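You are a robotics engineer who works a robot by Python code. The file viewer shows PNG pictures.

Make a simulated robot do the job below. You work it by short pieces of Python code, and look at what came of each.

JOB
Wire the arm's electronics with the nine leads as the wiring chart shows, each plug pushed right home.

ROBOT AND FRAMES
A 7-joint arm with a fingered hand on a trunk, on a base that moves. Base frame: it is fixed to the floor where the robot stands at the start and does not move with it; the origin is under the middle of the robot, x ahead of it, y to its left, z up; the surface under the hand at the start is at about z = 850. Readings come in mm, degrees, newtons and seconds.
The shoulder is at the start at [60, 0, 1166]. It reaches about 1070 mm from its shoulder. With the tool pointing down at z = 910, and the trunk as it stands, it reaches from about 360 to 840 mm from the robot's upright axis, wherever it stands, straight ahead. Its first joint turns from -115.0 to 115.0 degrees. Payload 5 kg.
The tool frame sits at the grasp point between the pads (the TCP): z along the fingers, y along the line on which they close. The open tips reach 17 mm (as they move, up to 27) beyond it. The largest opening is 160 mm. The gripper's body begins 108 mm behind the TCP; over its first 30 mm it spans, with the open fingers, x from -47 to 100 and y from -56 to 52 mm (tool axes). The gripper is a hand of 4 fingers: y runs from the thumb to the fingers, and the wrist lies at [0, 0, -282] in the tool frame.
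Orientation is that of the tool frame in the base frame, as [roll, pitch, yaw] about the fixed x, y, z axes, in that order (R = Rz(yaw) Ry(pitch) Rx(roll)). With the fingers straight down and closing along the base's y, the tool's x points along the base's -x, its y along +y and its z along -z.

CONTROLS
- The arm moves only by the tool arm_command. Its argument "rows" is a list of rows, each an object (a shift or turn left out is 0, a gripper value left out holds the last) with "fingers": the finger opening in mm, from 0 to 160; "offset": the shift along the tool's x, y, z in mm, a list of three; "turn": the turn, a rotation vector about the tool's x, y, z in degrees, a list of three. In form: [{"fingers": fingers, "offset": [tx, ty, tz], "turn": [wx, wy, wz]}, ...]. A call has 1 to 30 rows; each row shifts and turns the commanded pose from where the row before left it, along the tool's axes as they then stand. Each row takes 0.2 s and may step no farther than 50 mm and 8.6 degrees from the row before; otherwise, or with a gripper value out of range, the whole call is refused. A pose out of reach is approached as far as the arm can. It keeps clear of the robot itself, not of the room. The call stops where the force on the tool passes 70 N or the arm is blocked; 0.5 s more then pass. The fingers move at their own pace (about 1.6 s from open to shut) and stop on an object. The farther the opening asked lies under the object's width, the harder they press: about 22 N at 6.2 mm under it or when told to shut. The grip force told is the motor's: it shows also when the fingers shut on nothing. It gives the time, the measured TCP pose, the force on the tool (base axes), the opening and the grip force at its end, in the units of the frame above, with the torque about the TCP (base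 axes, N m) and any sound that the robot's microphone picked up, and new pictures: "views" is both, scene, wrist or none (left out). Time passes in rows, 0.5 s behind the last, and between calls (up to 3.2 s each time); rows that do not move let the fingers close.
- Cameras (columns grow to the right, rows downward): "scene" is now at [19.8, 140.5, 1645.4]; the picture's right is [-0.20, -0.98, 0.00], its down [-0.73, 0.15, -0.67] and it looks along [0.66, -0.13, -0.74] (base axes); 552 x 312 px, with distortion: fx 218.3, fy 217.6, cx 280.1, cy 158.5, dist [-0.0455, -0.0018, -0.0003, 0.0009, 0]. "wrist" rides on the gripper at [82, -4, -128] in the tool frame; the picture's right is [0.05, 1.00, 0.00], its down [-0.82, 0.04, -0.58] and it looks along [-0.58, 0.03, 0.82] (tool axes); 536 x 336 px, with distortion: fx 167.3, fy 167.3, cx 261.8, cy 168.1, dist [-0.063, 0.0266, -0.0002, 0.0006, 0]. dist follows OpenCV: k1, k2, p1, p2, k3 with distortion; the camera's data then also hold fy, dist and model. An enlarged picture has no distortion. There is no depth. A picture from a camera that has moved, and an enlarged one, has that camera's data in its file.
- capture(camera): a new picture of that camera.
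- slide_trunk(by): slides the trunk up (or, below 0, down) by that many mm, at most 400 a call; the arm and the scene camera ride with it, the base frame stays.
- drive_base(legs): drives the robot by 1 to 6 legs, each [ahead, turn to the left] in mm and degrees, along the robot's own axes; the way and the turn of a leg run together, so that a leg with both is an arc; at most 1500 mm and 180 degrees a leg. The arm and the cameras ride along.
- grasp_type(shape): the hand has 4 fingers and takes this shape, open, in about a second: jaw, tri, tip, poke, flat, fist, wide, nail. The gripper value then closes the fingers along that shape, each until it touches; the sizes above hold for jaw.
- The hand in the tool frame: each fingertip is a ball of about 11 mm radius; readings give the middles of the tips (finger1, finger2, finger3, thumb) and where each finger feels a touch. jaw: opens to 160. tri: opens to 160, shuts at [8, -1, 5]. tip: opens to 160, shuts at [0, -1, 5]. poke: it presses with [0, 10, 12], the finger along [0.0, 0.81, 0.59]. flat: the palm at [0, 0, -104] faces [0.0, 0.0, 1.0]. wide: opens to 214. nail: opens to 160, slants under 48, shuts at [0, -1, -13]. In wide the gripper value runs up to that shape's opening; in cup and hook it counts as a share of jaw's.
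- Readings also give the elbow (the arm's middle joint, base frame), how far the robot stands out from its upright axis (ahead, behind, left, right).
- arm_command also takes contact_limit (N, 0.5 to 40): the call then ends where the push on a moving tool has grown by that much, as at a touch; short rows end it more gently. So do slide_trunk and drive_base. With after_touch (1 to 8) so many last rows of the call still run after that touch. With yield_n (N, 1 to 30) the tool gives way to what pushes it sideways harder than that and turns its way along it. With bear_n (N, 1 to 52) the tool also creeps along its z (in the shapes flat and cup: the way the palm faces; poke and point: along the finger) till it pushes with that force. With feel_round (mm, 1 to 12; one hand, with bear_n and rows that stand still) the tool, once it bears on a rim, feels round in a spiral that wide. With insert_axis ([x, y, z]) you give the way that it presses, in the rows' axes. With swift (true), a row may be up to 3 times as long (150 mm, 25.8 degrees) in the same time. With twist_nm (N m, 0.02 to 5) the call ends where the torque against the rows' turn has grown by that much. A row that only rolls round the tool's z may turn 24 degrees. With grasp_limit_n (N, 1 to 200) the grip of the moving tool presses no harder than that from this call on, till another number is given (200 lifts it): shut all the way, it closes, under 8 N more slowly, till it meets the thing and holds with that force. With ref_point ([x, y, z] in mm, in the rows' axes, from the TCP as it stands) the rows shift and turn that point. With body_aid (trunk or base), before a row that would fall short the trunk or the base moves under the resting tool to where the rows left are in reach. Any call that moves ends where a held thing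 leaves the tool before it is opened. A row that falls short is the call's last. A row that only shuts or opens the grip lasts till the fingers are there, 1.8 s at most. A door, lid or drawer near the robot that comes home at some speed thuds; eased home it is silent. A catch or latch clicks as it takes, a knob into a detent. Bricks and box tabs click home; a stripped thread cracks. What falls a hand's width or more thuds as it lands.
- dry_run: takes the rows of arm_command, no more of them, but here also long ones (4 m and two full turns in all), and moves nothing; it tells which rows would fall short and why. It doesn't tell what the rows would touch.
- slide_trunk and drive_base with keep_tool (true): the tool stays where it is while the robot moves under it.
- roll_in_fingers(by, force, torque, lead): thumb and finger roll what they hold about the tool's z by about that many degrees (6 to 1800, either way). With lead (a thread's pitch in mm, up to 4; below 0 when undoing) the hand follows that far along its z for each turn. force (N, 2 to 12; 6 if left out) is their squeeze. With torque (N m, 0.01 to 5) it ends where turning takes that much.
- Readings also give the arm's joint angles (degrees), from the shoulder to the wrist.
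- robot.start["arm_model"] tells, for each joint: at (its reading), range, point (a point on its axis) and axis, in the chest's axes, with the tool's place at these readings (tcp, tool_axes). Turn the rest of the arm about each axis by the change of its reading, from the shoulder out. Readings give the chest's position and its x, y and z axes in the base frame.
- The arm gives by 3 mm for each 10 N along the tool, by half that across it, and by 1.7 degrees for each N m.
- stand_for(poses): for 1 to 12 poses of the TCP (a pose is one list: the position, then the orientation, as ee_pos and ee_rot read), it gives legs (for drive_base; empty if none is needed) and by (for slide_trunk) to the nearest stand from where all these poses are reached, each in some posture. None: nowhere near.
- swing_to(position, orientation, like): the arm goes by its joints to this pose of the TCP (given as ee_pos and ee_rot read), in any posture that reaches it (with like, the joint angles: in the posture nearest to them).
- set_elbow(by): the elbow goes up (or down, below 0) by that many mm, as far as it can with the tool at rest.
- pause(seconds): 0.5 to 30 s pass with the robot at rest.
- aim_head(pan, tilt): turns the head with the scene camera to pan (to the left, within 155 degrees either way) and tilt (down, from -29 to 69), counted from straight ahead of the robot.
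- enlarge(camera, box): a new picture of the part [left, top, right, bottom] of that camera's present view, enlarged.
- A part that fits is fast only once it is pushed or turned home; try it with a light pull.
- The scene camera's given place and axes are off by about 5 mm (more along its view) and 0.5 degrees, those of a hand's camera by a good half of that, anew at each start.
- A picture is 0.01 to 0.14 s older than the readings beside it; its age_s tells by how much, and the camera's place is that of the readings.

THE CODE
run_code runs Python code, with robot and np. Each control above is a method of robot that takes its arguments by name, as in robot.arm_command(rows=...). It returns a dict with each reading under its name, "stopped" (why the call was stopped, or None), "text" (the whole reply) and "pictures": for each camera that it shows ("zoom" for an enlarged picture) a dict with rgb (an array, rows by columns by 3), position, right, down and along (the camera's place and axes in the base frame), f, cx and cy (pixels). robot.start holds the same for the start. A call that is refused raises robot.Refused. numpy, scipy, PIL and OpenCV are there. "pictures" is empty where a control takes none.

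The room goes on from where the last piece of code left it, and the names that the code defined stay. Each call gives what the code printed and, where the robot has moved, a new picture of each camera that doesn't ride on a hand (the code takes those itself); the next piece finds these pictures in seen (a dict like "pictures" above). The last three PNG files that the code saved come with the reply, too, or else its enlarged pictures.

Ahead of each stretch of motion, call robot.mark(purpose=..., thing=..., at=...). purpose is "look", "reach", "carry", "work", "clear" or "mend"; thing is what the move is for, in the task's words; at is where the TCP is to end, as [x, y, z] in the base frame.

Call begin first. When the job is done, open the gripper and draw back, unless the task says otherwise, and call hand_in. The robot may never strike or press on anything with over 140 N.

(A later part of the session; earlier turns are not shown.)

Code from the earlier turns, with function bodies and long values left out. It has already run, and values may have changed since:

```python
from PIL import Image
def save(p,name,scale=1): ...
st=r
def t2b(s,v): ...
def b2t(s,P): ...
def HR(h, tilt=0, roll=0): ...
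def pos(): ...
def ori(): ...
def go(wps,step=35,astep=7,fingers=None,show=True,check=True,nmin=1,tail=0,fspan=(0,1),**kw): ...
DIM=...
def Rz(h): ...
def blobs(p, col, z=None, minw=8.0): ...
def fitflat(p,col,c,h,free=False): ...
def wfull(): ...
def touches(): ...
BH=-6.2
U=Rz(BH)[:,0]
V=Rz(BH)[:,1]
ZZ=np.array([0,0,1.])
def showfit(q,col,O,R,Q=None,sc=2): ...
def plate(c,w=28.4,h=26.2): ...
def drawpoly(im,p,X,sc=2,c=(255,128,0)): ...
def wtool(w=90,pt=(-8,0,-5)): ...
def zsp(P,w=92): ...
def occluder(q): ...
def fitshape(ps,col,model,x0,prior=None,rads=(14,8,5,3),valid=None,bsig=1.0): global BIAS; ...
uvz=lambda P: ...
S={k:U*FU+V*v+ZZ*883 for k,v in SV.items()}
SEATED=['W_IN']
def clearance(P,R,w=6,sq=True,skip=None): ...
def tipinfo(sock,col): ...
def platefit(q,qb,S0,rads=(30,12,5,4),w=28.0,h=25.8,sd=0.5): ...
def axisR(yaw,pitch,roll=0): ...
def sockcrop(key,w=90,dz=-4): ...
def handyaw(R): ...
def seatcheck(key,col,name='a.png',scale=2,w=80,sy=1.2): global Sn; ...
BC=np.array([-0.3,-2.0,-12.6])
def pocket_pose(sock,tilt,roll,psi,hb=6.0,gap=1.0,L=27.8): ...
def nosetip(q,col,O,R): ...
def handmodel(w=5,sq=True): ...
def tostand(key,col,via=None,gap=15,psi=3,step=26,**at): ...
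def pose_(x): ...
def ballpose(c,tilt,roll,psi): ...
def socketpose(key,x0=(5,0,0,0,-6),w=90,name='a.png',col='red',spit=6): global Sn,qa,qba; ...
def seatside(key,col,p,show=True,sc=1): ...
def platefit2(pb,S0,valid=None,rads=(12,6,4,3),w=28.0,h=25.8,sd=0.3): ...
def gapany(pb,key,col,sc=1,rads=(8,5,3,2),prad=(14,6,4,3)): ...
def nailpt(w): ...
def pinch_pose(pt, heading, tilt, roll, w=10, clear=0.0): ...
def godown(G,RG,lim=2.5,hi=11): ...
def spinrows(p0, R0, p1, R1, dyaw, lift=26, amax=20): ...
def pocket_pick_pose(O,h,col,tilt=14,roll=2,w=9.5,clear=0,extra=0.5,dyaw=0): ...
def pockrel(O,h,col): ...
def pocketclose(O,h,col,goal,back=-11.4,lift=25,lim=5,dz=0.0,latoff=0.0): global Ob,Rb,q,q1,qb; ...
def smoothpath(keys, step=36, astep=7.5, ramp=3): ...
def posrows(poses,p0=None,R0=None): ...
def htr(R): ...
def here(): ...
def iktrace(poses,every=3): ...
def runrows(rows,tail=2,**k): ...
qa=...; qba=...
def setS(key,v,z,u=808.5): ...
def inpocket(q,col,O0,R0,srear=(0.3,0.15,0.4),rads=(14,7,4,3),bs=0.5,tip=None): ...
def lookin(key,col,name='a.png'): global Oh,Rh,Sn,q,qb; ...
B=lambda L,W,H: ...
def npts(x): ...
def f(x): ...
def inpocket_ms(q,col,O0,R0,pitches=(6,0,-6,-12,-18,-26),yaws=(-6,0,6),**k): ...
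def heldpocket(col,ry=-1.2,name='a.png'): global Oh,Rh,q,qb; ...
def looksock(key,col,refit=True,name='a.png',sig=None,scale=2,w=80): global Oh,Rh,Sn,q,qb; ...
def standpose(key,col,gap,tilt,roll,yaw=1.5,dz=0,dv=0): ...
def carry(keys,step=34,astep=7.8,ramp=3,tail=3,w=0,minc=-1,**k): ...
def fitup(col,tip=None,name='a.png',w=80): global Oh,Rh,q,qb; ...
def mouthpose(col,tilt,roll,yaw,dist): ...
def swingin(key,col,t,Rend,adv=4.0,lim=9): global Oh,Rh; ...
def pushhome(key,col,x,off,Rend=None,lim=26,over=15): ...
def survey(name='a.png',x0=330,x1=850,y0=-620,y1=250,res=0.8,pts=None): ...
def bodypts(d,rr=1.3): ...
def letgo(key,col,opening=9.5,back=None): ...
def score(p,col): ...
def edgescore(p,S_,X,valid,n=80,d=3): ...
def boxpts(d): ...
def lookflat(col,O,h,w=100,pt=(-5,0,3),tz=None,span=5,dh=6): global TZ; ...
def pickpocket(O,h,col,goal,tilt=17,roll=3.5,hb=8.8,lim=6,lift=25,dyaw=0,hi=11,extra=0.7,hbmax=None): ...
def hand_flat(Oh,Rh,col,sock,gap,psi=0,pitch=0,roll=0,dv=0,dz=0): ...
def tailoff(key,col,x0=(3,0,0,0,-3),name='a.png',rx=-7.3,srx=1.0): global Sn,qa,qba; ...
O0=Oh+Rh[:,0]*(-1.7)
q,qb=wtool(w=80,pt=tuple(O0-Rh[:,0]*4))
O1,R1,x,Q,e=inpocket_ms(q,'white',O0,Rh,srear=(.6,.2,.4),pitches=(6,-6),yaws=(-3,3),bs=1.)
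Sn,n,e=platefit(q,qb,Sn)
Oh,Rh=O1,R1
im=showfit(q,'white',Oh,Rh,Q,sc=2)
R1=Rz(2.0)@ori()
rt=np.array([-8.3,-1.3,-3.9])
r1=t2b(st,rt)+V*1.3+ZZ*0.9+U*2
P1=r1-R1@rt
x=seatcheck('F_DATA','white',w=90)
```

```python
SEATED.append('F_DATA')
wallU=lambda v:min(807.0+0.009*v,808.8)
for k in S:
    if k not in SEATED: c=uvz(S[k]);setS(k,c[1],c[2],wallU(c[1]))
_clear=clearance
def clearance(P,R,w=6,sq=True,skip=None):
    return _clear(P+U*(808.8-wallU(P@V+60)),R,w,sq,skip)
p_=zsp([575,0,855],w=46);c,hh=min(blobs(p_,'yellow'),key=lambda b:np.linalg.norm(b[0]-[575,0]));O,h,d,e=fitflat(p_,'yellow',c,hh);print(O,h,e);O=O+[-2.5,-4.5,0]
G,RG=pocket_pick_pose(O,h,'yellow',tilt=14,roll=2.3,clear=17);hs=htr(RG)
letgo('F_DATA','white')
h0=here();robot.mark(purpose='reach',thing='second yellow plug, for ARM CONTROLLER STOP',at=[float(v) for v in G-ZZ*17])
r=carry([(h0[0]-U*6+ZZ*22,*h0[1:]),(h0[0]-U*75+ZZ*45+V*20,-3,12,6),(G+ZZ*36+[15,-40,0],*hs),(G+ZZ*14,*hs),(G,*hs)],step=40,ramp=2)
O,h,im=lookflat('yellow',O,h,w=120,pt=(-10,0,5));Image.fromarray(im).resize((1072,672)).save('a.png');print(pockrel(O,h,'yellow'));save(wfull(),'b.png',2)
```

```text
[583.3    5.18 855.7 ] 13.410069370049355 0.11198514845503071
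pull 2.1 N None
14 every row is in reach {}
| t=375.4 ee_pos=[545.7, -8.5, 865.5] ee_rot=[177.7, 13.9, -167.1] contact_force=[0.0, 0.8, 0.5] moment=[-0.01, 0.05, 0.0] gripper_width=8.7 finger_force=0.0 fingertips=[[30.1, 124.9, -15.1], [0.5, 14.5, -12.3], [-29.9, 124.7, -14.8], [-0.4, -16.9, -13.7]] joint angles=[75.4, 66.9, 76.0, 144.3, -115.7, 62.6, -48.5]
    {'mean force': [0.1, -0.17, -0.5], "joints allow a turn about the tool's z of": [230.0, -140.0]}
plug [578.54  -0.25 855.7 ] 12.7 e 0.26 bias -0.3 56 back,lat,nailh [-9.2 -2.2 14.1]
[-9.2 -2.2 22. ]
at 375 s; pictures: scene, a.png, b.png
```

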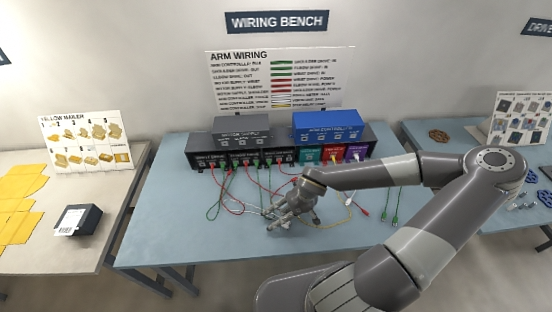

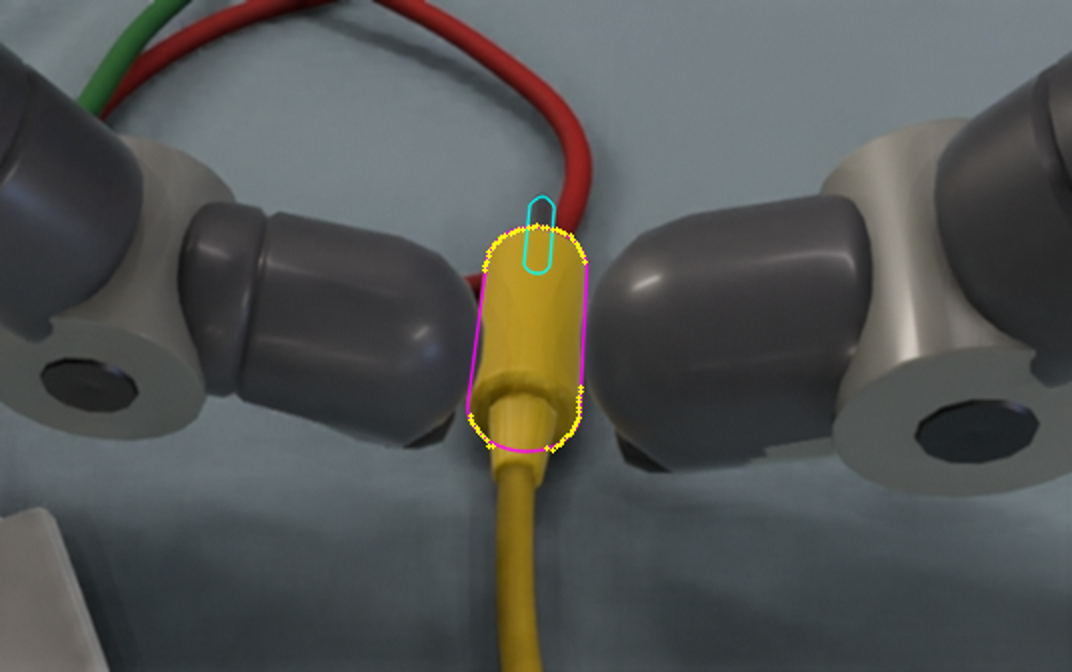

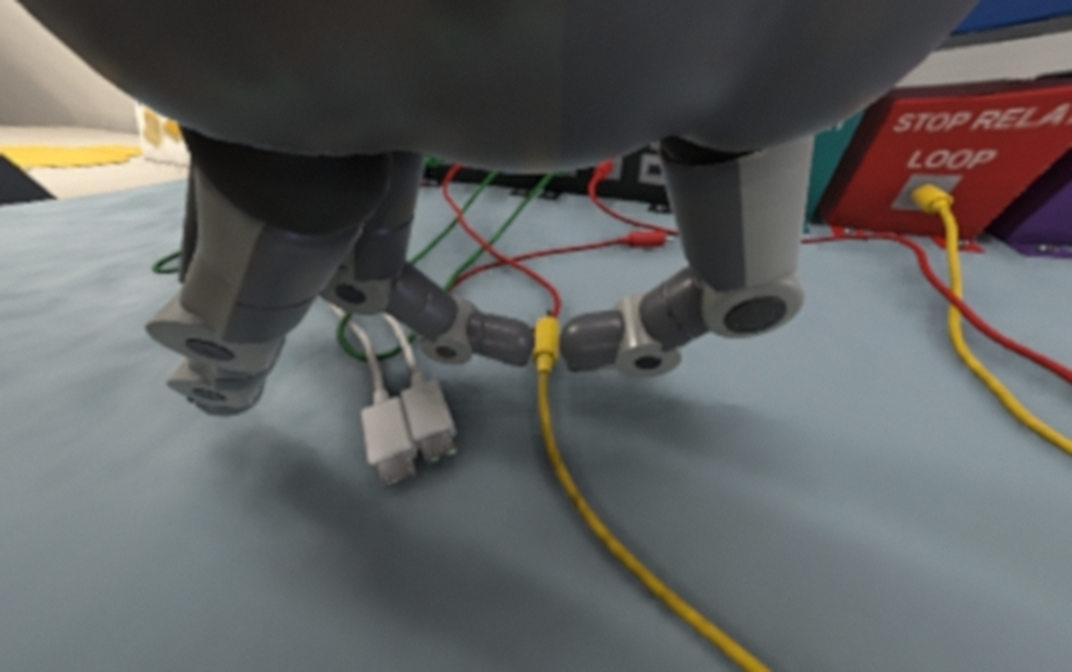

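```python
import inspect
print(here(), O,h, SEATED)
```

```text
(array([546.2 ,  -8.59, 864.84]), np.float64(13.478333921187236), np.float64(14.006989677124523), np.float64(2.3624819964772414)) [578.54  -0.25 855.7 ] 12.74068029770177 ['W_IN', 'W_PWR', 'E_OUT', 'S_OUT', 'E_IN', 'E_PWR', 'LOOP', 'S_PWR', 'F_DATA']
at 375 s; pictures: none, as the robot has not moved
```

```python
print({k:uvz(v) for k,v in S.items()})
```

```text
{'W_PWR': array([808.8, 404. , 883. ]), 'W_IN': array([808.8, 356.4, 883. ]), 'E_OUT': array([808.8, 296.5, 883. ]), 'E_PWR': array([808.3, 247. , 883.7]), 'E_IN': array([808.3, 199.5, 883.7]), 'S_OUT': array([808.3, 139.5, 883.7]), 'S_PWR': array([808.5,  91.3, 883.5]), 'S_IN': array([807.4,  43.5, 883.2]), 'V_DATA': array([806.5, -55. , 883.5]), 'LOOP': array([ 806.3, -171. ,  884. ]), 'F_DATA': array([ 803.9, -285.1,  882.8]), 'M_W': array([ 808.8,  322.7, 1007.3]), 'M_E': array([ 808.8,  248.5, 1007.3]), 'M_S': array([ 808.6,  174.4, 1007.3]), 'BUS': array([ 806.8,  -19.7, 1007.3]), 'FORCE': array([ 806.2,  -94. , 1007.3]), 'VISION': array([ 805.5, -168.5, 1007.3]), 'STOP': array([ 804.9, -238.5, 1007.3])}
at 375 s; pictures: none, as the robot has not moved
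```

```python
import types
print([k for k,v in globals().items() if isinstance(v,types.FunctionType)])
r=robot.capture(camera='scene');Image.fromarray(r['pictures']['scene']['rgb']).resize((1104,624)).save('a.png')
r=robot.capture(camera='wrist');Image.fromarray(r['pictures']['wrist']['rgb']).resize((1072,672)).save('b.png')
```

```text
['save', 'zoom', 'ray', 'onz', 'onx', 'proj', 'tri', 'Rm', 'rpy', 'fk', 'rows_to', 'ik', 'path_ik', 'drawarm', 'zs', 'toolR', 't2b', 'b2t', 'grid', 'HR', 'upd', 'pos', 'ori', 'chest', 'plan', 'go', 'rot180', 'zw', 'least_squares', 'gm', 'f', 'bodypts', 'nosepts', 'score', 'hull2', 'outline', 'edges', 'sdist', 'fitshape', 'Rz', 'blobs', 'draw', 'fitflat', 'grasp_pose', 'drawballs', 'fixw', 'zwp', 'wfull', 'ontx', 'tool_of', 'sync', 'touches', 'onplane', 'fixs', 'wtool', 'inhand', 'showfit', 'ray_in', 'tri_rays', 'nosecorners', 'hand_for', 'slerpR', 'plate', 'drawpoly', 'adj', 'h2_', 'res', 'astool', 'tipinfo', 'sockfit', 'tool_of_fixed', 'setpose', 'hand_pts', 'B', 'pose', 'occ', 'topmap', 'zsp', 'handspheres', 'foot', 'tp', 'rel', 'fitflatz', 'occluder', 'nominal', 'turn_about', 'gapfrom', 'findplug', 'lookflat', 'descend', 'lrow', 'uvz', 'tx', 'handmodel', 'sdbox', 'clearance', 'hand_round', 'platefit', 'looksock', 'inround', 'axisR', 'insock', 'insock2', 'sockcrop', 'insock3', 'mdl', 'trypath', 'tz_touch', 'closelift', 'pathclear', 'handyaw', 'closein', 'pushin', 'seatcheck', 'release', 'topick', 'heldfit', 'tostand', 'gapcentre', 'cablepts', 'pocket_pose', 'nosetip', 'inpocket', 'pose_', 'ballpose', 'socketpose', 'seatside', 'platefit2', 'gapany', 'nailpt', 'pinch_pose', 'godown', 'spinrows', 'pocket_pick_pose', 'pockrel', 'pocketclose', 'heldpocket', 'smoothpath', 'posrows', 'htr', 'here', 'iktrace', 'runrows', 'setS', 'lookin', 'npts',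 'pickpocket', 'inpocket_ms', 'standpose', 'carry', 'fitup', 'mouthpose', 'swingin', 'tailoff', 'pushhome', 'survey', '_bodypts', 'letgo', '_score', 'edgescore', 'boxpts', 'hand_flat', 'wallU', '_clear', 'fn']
at 375 s; pictures: a.png, b.png
```

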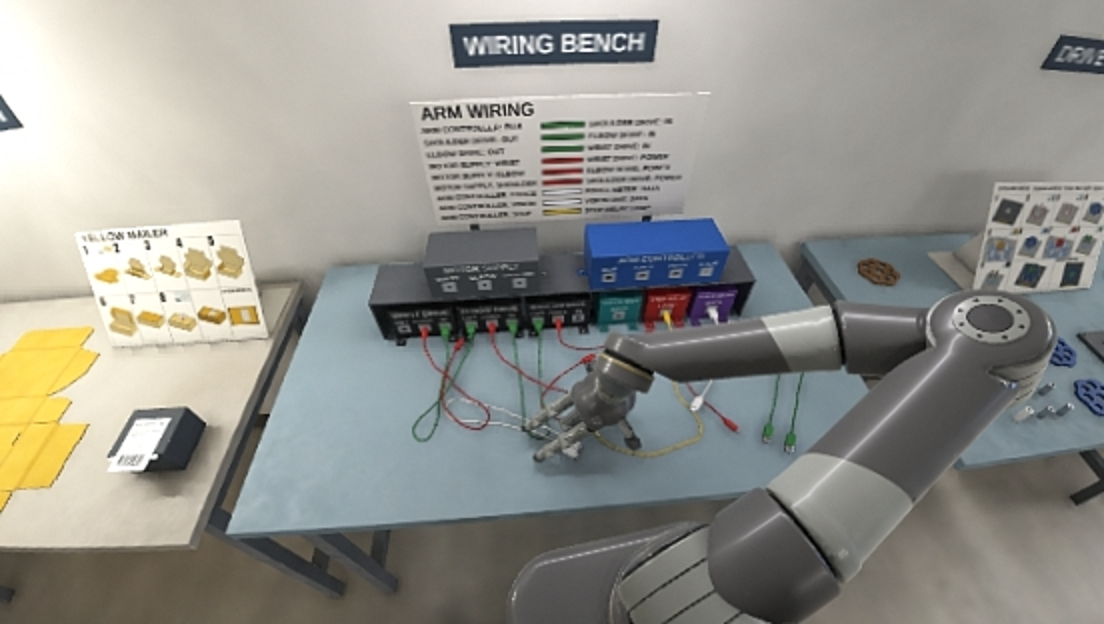

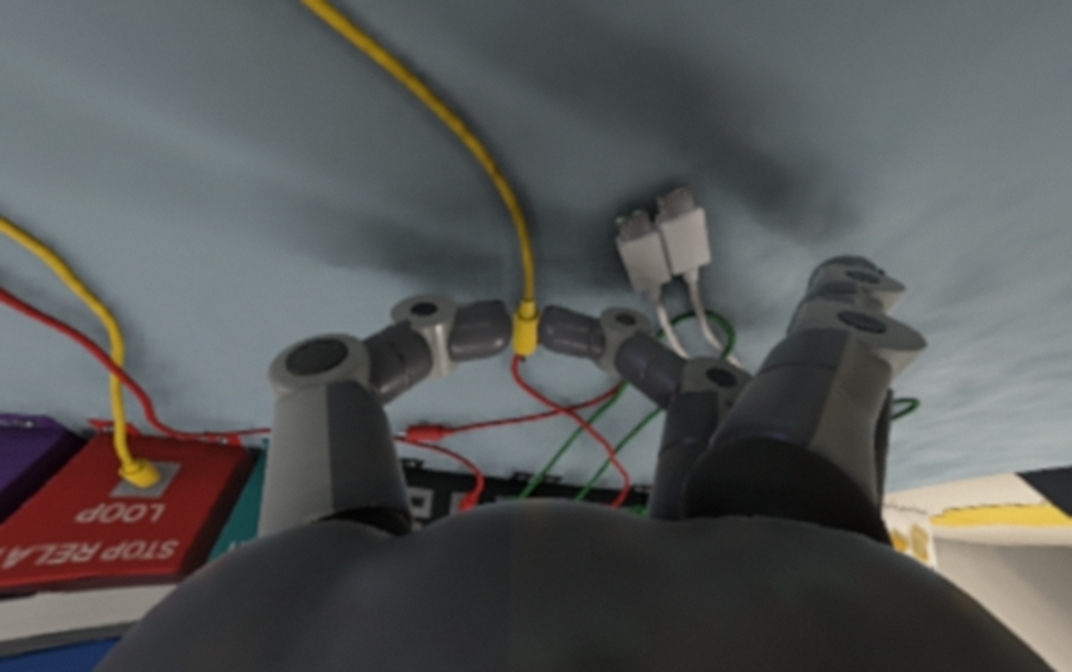

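```python
robot.mark(purpose='reach',thing='yellow plug for STOP',at=[545.7,-8.5,852.])
pickpocket(O,h,'yellow','STOP',tilt=14,roll=2.3,hb=7,hbmax=9,lim=5)
```

```text
| t=378.5 ee_pos=[543.5, -5.6, 850.9] ee_rot=[177.7, 14.1, -168.1] contact_force=[-0.5, 0.7, 0.7] moment=[0.0, 0.03, -0.01] gripper_width=9.6 finger_force=0.1 fingertips=[[30.1, 124.9, -15.1], [0.5, 14.5, -12.3], [-29.9, 124.7, -14.8], [-0.4, -16.9, -13.7]] joint angles=[73.7, 67.9, 73.1, 144.4, -119.6, 62.3, -44.8]
    {'stopped': "stopped in row 5: the force on the tool changed by as much as was asked; the commanded pose now lies on the row's line, as far along as the tool got", 'touch': [None, None, None, [7.8, -7.8, -2.0]], "joints allow a turn about the tool's z of": [210.0, -220.0], 'stopped in row 5': "the force on the tool changed by as much as was asked; the commanded pose now lies on the row's line, as far along as the tool got"}
[None, None, None, array([537.3, -14.9, 850.6])]
plug [580.96   1.72 856.32] 17.7 e 0.24 bias 0.1 84 back,lat,nailh [-12.1   2.5   0.2]
rel [-12.1   2.5   7.4] hb now 6.7 touch z 850.6 nail z 850.2
| t=379.5 ee_pos=[545.3, -7.2, 850.9] ee_rot=[177.7, 14.1, -168.0] contact_force=[-0.1, -0.2, 1.8] moment=[-0.01, 0.01, 0.0] gripper_width=0.0 finger_force=3.8 fingertips=[[29.5, 122.9, -12.3], [0.6, 8.8, -10.8], [-30.1, 122.1, -13.1], [0.4, -12.4, -14.5]] joint angles=[73.9, 67.9, 73.1, 144.2, -119.3, 62.1, -45.2]
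    {'touch': [None, [-3.3, 1.1, -4.9], None, [1.3, -3.8, -4.4]], "joints allow a turn about the tool's z of": [210.0, -220.0]}
| t=380.8 ee_pos=[545.4, -7.7, 874.7] ee_rot=[177.7, 14.1, -168.0] contact_force=[1.1, -0.1, -0.7] moment=[0.02, 0.0, 0.01] gripper_width=0.0 finger_force=3.1 fingertips=[[30.3, 110.0, -3.5], [0.6, 8.8, -10.8], [-29.9, 108.8, -3.1], [0.4, -12.4, -14.5]] joint angles=[75.9, 65.4, 77.4, 144.6, -113.9, 62.3, -47.8]
    {'touch': [None, [-4.3, 0.3, -5.2], None, [-3.7, -2.7, -5.7]], "joints allow a turn about the tool's z of": [250.0, -130.0]}
bench rear [-9.7 -1.2 -3.3] held rear [-9.9 -1.  -3.2] [ 0.2  0.1 -0.1 -0.  -4.2  2. ] 0.29 -0.5 59 level tilt 10.1
at 381 s; pictures: scene, b.png, a.png
```

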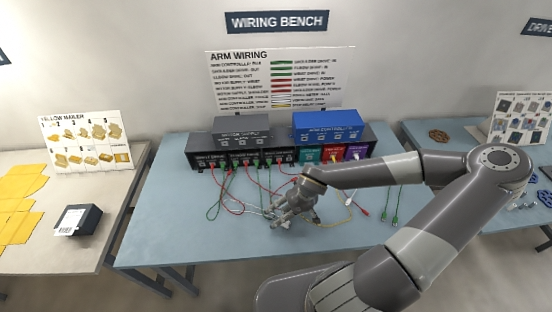

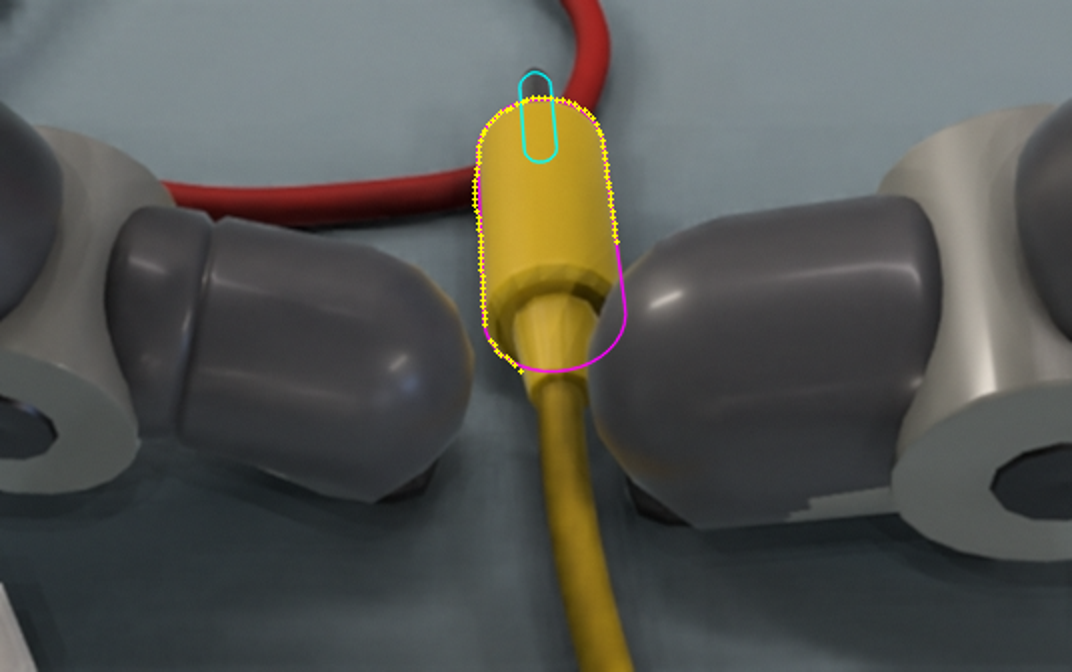

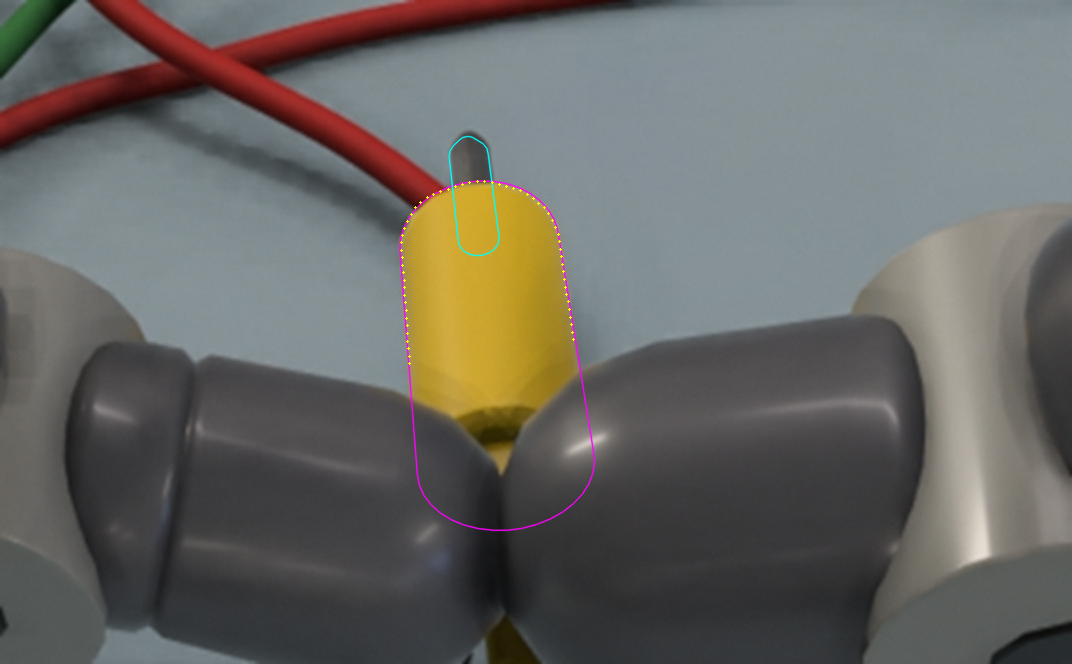

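```python
key,col='STOP','yellow'
P1,R1=standpose(key,col,17,10,2.3,dz=0)
print(P1,htr(R1),clearance(P1,R1,w=0,sq='now'))
p0=pos()
keys=[(p0+np.array([10,-20,70]),8,12,2.3),(P1-U*70+ZZ*0+V*20,BH+1.5,10,2.3),(P1,BH+1.5,10,2.3)]
iktrace(smoothpath([here()]+keys,step=34,astep=7.8),every=4)
r=carry(keys)
t=looksock(key,col)
```

```text
[ 708.07 -322.   1002.46] (np.float64(-4.700000000000002), np.float64(10.0), np.float64(2.3000000000000096)) {}
0 [547. -11. 883.] [  77.   65.   79.  144. -112.   63.  -49.] 0.0
4 [570. -75. 950.] [ 86.  61.  89. 137. -96.  68. -65.] 0.0
8 [ 608. -192.  980.] [ 92.  61.  88. 123. -89.  73. -83.] 0.0
12 [ 665. -302. 1002.] [ 87.  62.  82. 102. -86.  79. -98.] 0.0
15 [ 708. -322. 1002.] [  81.   63.   79.   92.  -87.   82. -102.] 0.0
16 every row is in reach {}
| t=384.7 ee_pos=[707.9, -319.6, 1002.7] ee_rot=[177.8, 10.1, 174.8] contact_force=[-0.4, 0.2, -0.3] moment=[-0.01, 0.0, -0.01] gripper_width=0.0 finger_force=2.9 fingertips=[[30.1, 108.9, -3.9], [0.0, 8.4, -11.7], [-30.5, 109.5, -3.2], [0.4, -12.4, -14.5]] joint angles=[80.5, 63.6, 79.1, 92.5, -86.7, 81.6, -101.7]
    {'mean force': [0.02, 0.08, -0.45], 'touch': [None, [-3.5, 0.2, -5.7], None, [-5.6, -2.4, -5.3]], "joints allow a turn about the tool's z of": [270.0, -70.0]}
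in-hand change [  0.   -0.4  -0.1   0.  -30.4 -10. ] e 0.96 bias -0.6 55 level tilt -20.5
socket [ 804.5 -239.9 1009.2] 61 0.08
tip u,v,z [-22.1  -3.8  18. ] yaw,pitch,roll [ -1.7 -30.5   0.8] F [-0.4  0.2 -0.3]
at 385 s; pictures: scene, a.png
```

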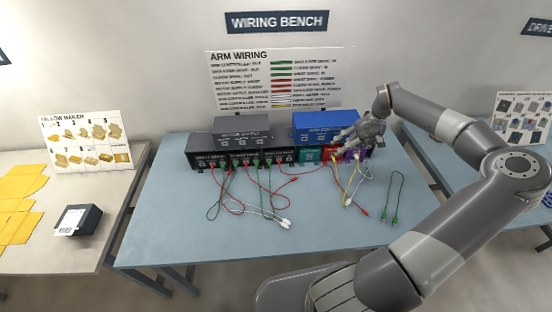

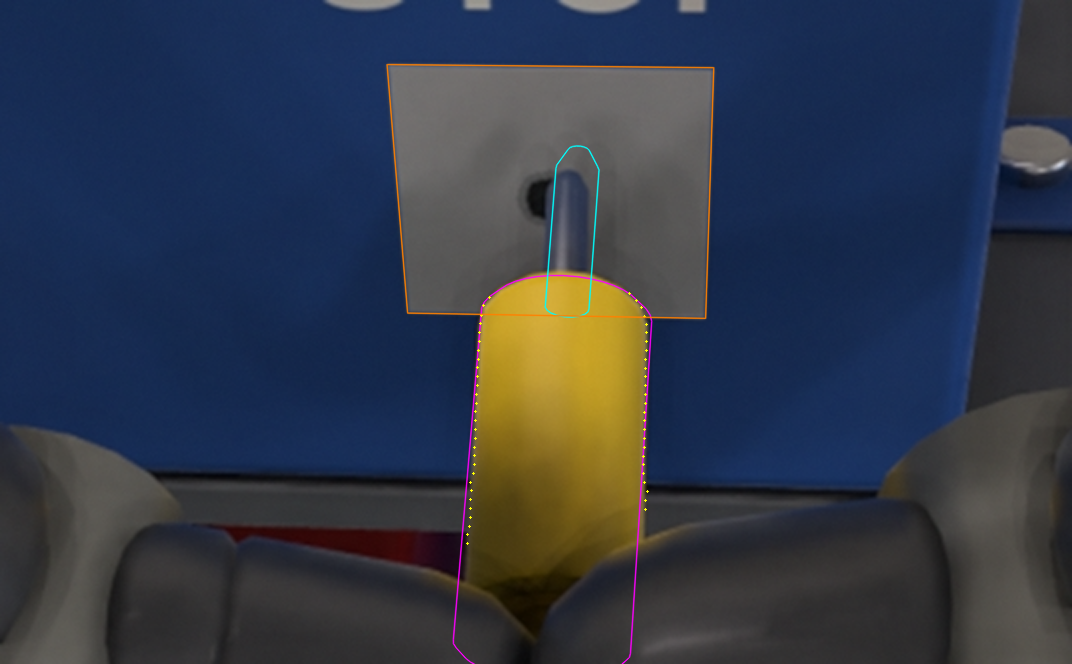

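```python
fitup(col);t=tipinfo(Sn,col);save(q,'b.png',2)
```

```text
rear [-9.7 -2.2 -5.6] [ 1.7 -0.4 -0.4 -0.  -4.   0.6] 0.22 -0.5 72 level tilt -12.0
tip u,v,z [-20.1  -2.8  15.1] yaw,pitch,roll [  1.3 -22.    1.8] F [-0.4  0.2 -0.3]
at 385 s; pictures: a.png, b.png
```

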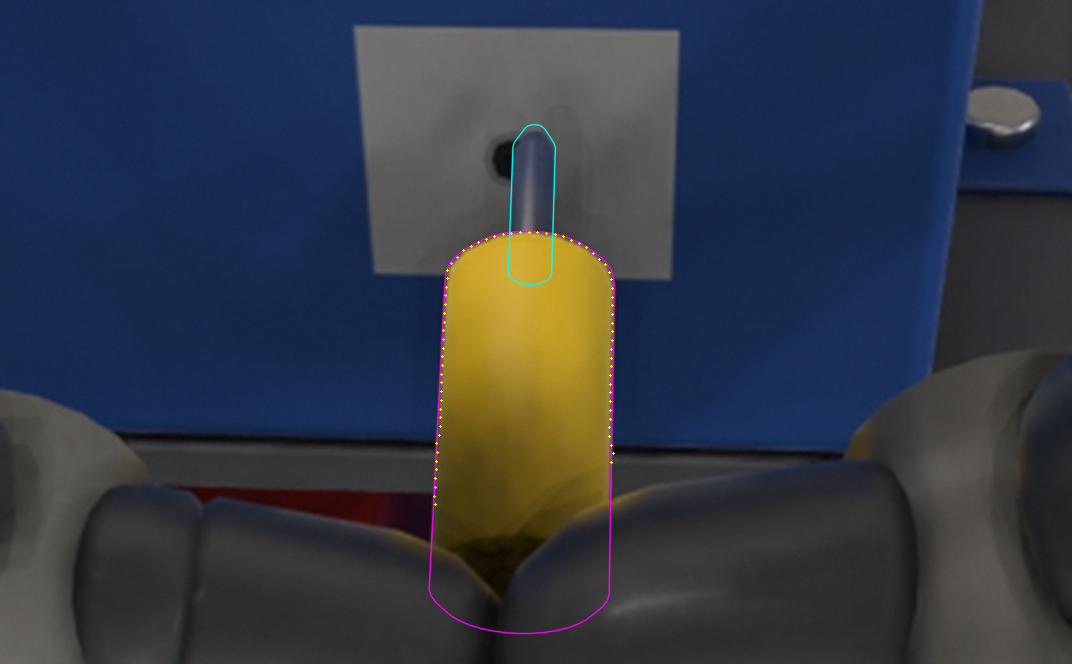

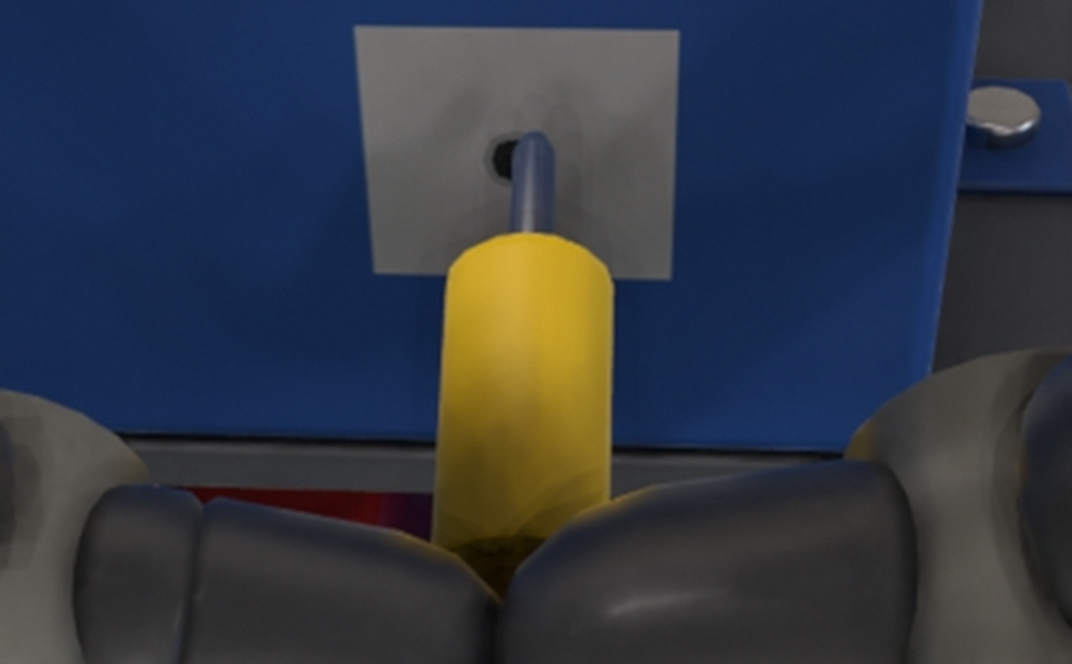

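```python
S['STOP']=Sn.copy()
Pm,Rm_=mouthpose(col,3,2.3,1.0,3.0);print(Pm,clearance(Pm,Rm_,w=0,sq='now'))
r=go([(Pm,Rm_)],step=4,astep=2,tail=2,contact_limit=4)
t=lookin(key,col)
```

```text
[ 723.63 -318.31  992.93] {}
| t=386.5 ee_pos=[724.5, -319.5, 994.6] ee_rot=[178.2, 2.9, 174.9] contact_force=[0.5, 0.2, -0.6] moment=[-0.03, 0.0, 0.0] gripper_width=0.0 finger_force=2.9 fingertips=[[30.1, 108.9, -3.9], [0.0, 8.4, -11.7], [-30.5, 109.5, -3.2], [0.4, -12.4, -14.5]] joint angles=[71.5, 63.3, 73.2, 82.5, -85.9, 90.1, -107.9]
    {'mean force': [0.1, -0.02, -0.06], 'touch': [None, [-4.4, 0.1, -6.6], None, [-3.9, -2.7, -5.2]], "joints allow a turn about the tool's z of": [280.0, -60.0]}
[ 0.7 -0.1  0.2 -0.   0.5 -0.3] 0.38 -0.5 74 rear tool [-10.4  -2.3  -5.9]
[ 804.5 -240.4 1191.9] 0 rear [ 765.2 -241.5 1000.5]
tip u,v,z [  -0.2   -0.3 -181.4] yaw,pitch,roll [  1.2 -14.3   1.5] F [ 0.5  0.3 -0.6]
at 387 s; pictures: scene, a.png, b.png
```

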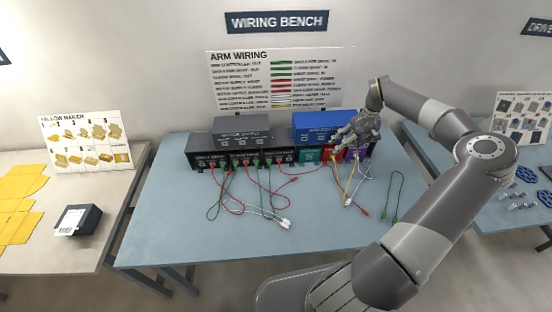

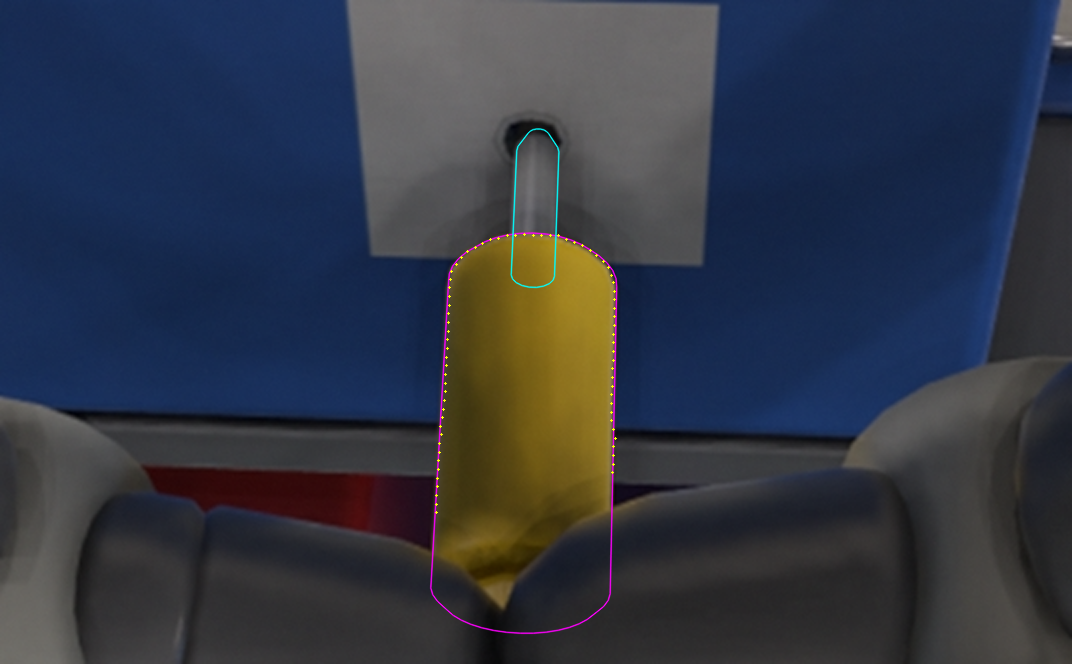

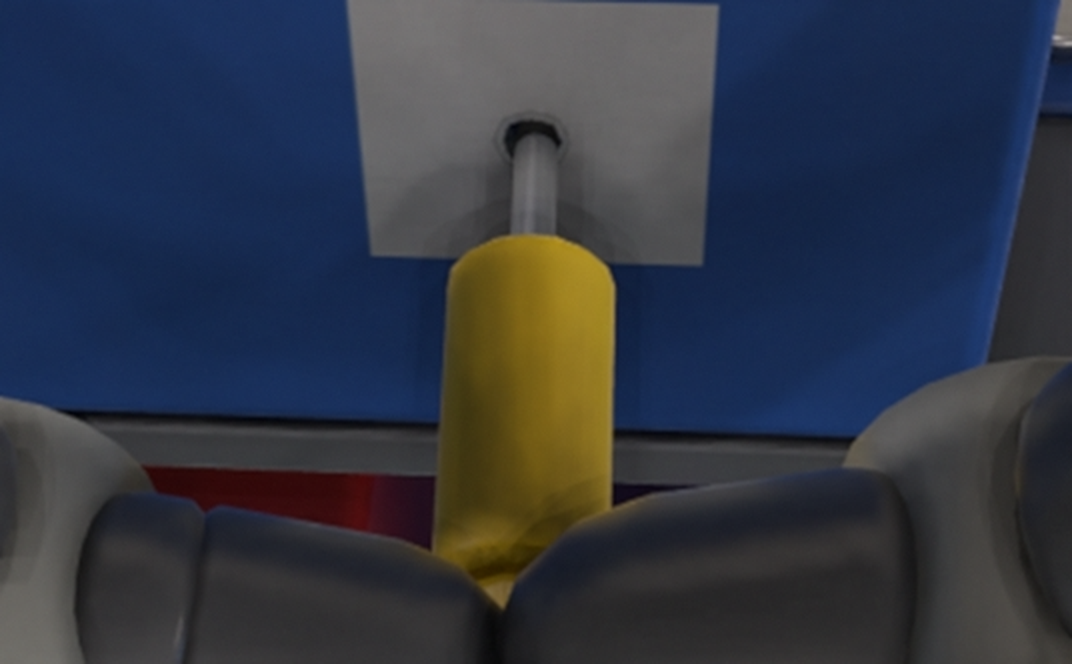

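```python
def lookin(key,col,name='a.png'):
    global Oh,Rh,Sn,q,qb
    q,qb=wtool(w=90,pt=tuple(Oh-Rh[:,0]*1.5))
    Oh,Rh,x,Q,e=inpocket(q,col,Oh,Rh,srear=(.3,.2,.4),bs=0.3);print(x.round(1),round(e,2),round(BIAS,1),len(Q),'rear tool',(Oh-Rh[:,0]*DIM[col]['L']).round(1))
    S2,n,e=platefit(q,qb,Sn)
    if n>12 and np.linalg.norm(S2-Sn)<5: Sn=S2
    else: print('plate fit failed')
    print(uvz(Sn),n,'rear',uvz(t2b(st,Oh-Rh[:,0]*DIM[col]['L'])));t=tipinfo(Sn,col)
    im=showfit(q,col,Oh,Rh,Q,sc=2);drawpoly(im,qb,plate(Sn,28,25.8),sc=2);Image.fromarray(im).save(name);save(q,'b.png',2);return t
Sn=S['STOP'].copy();t=lookin(key,col)
```

```text
[ 0.4  0.   0.1 -0.   2.   0.1] 0.35 -0.4 74 rear tool [-10.7  -2.3  -6. ]
[ 805.  -240.2 1009.6] 61 rear [ 765.5 -241.4 1000.6]
tip u,v,z [ 0.  -0.3 -0.3] yaw,pitch,roll [  1.4 -12.3   1.5] F [ 0.5  0.3 -0.6]
at 387 s; pictures: a.png, b.png
```

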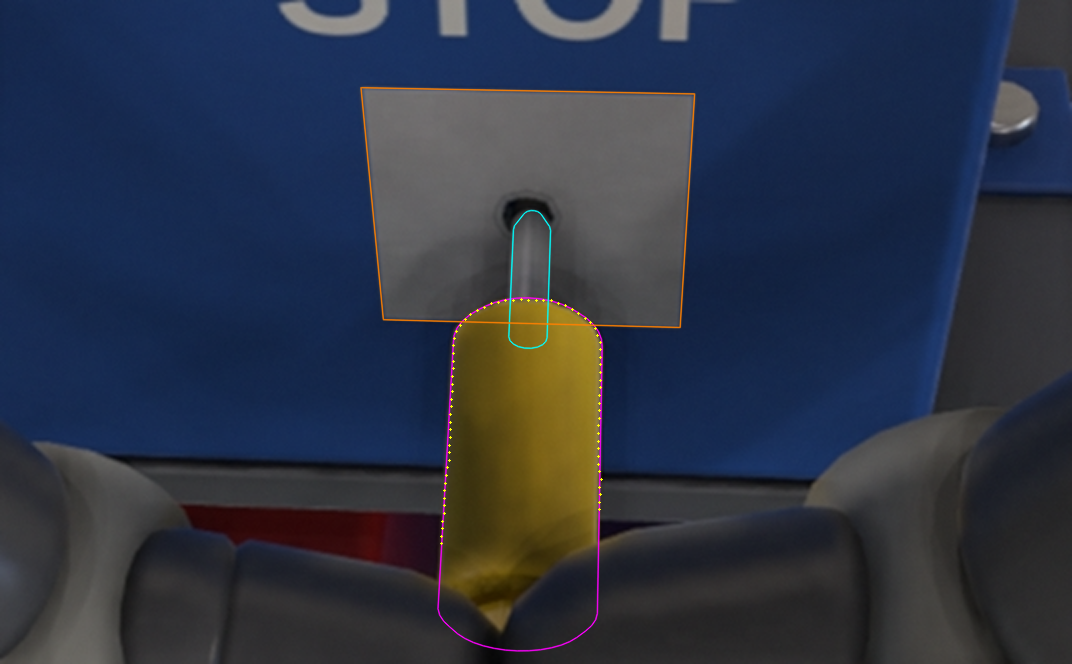

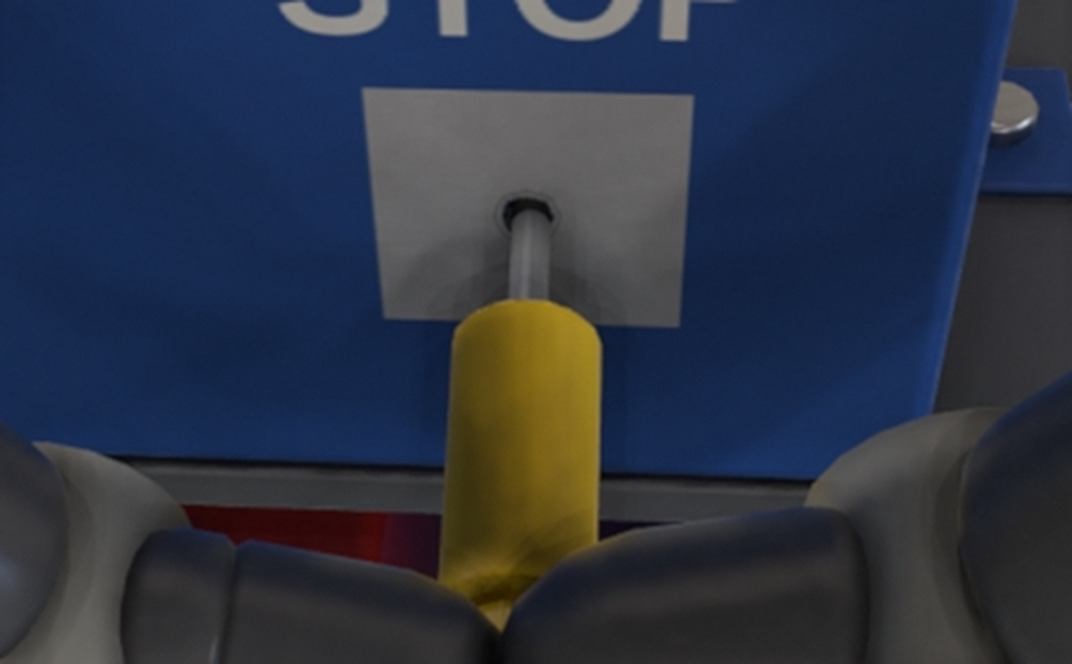

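```python
robot.mark(purpose='work',thing='push yellow plug home in STOP',at=[float(v) for v in Sn-U*35-ZZ*5])
Rend=HR(BH+4,9,2.3)
Pe=Sn-U*27.4-Rend@np.array([-7.3,-1.8,-5.]);print(clearance(Pe,Rend,w=0,sq='now'))
t=swingin(key,col,t,Rend)
x,off=tailoff(key,col,rx=-10,srx=1.5)
```

```text
{'F-:box': 2.2, 'F-n:box': 2.8}
| t=388.7 ee_pos=[727.5, -318.8, 1000.9] ee_rot=[177.5, 8.7, 177.0] contact_force=[-4.0, 0.9, -0.5] moment=[0.0, 0.01, 0.0] gripper_width=0.0 finger_force=5.3 fingertips=[[29.4, 101.2, 1.7], [0.3, 8.4, -12.7], [-30.1, 100.4, 0.7], [0.5, -13.1, -13.9]] joint angles=[76.3, 64.4, 77.7, 87.3, -86.6, 84.3, -105.9]
    {'mean force': [-4.35, 0.64, -0.76], 'touch': [None, [-5.0, 1.5, -4.3], None, [-5.2, -3.2, -4.7]], "joints allow a turn about the tool's z of": [280.0, -60.0]}
[-0.2 -0.6 -0.8  0.  -0.6  0.4] 0.44 -0.0 65 rear tool [-10.4  -2.9  -5.3]
[ 805.  -240.3 1009.2] 61 rear [ 768.  -240.3 1007.7]
tip u,v,z [ 3.4  0.3 -0.2] yaw,pitch,roll [ 0.4 -1.8  0.1] F [-4.1  0.5 -0.5]
socket [ 804.9 -240.2 1009.3] 61 0.08
depth,v,z,yaw,pitch,roll [ 4.6  0.3  0.   0.1 -7.8  0. ] 0.34 65 rear tool [-11.3  -2.9  -1.9] tail off [-35.5   0.2  -4.8] balls [-48.   -0.1   4.1]
at 389 s; pictures: scene, b.png, a.png
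```

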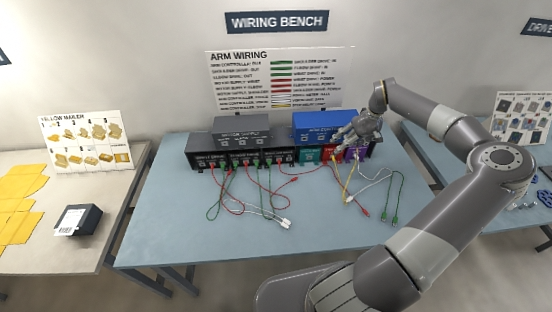

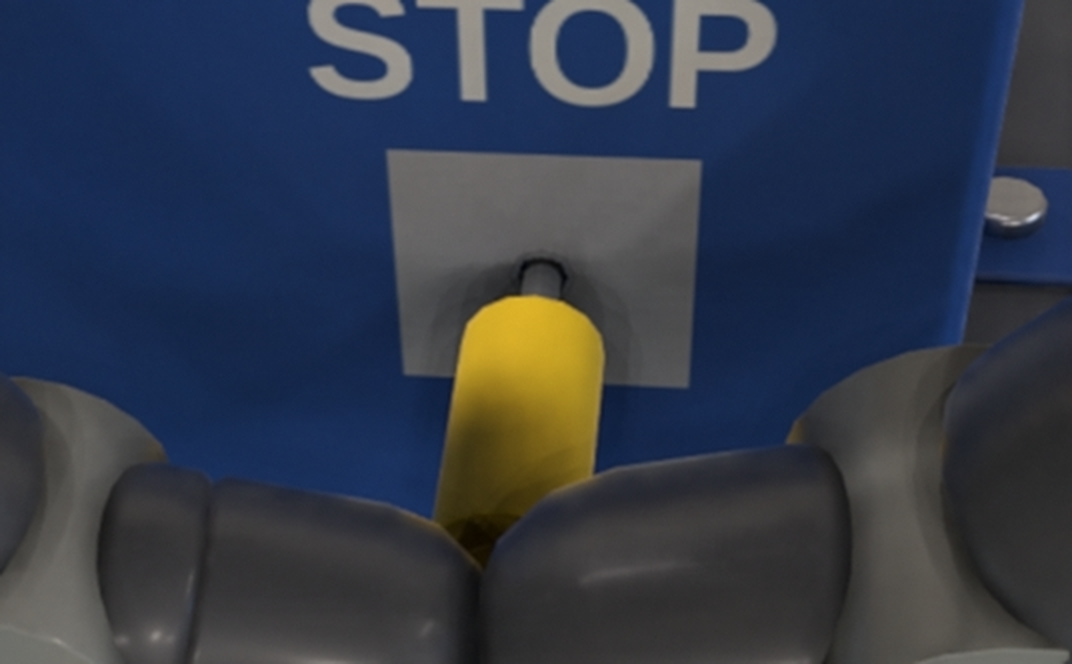

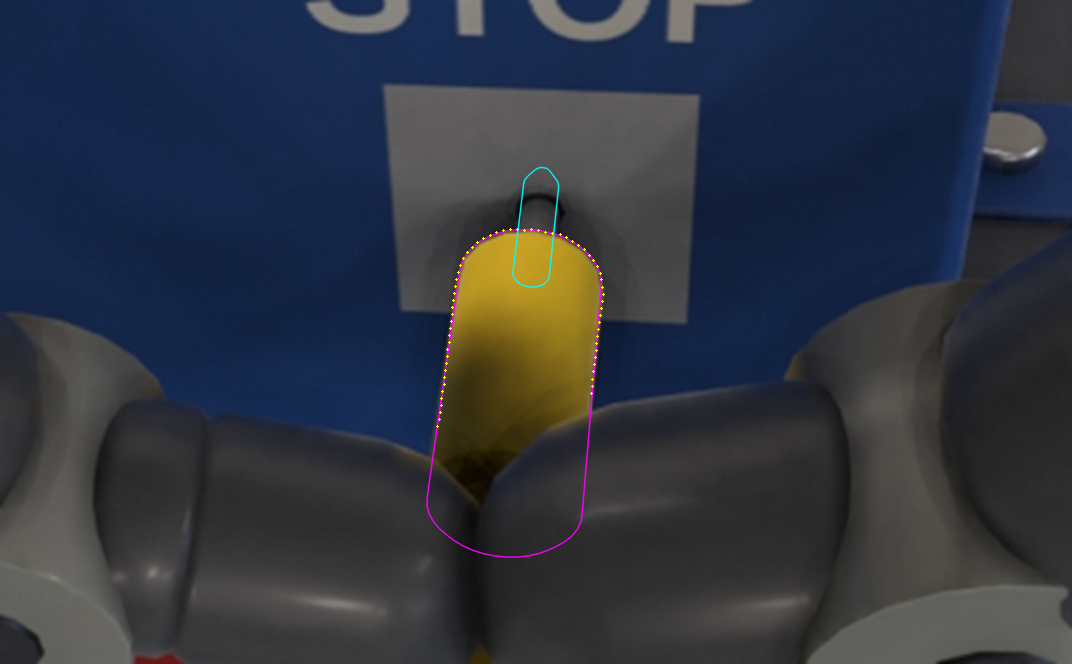

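```python
off2=np.array([off[0],off[1],-3.0])
hd=pushhome(key,col,x,off2,Rend,over=17);print(hd)
```

```text
| t=393.2 ee_pos=[741.6, -321.0, 1004.7] ee_rot=[177.8, 8.5, 177.1] contact_force=[-8.5, 1.0, -0.2] moment=[-0.02, 0.01, -0.06] gripper_width=0.0 finger_force=5.5 fingertips=[[30.0, 100.2, 2.5], [0.4, 9.6, -10.7], [-29.8, 99.7, 2.3], [-0.7, -13.1, -12.7]] joint angles=[73.9, 64.1, 76.2, 84.3, -85.9, 84.8, -107.2]
    {'stopped': "stopped in row 18: the force on the tool changed by as much as was asked; the commanded pose now lies on the row's line, as far along as the tool got", 'touch': [None, [-1.8, 2.0, -4.8], None, [-6.7, -5.1, -1.9]], "joints allow a turn about the tool's z of": [280.0, -60.0], 'heard': 'snap', 'stopped in row 18': "the force on the tool changed by as much as was asked; the commanded pose now lies on the row's line, as far along as the tool got"}
socket [ 806.6 -241.3 1009.1] 58 0.08
seat: gap 0.3 yaw 2.0 pitch -0.1 dv 0.1 roll 0.0 e 0.33 55
[None, array([ 774.2, -237.4, 1008.9]), None, array([ 779.9, -244. , 1006.5])] balls [-34.8  -0.5   7.1]
snap
at 393 s; pictures: scene, b.png
```

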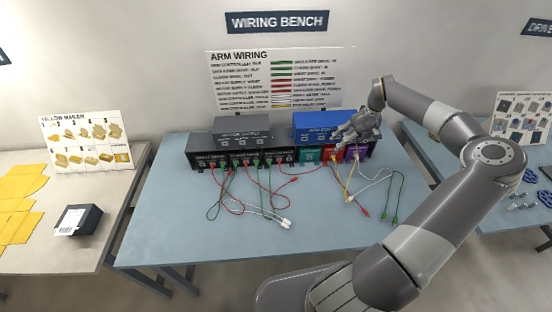

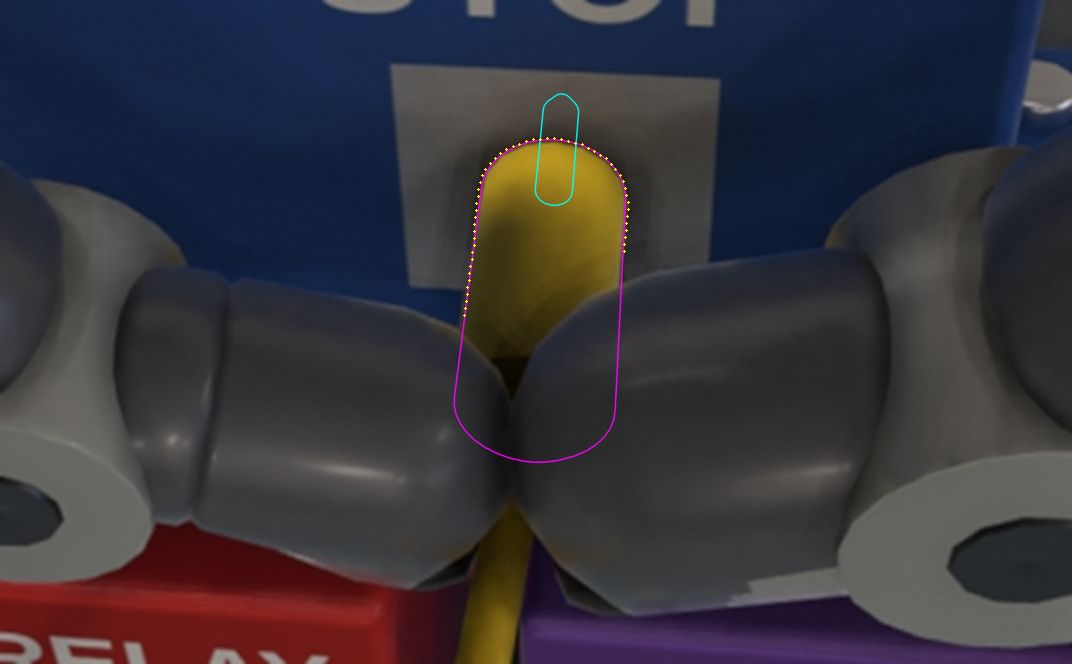

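```python
letgo(key,col);SEATED.append('STOP')
im,tp=survey(x0=380,x1=850,y0=-480,y1=380,res=0.75,pts=([650,-420,855],[470,-400,855],[700,-200,855],[500,-220,855],[700,-30,855],[500,40,855],[700,200,855],[560,220,855]))
print(st['gripper_width'],st['contact_force'])
```

```text
pull 2.1 N None
9.2 [-0.2, -0.2, -0.8]
at 395 s; pictures: scene, a.png
```

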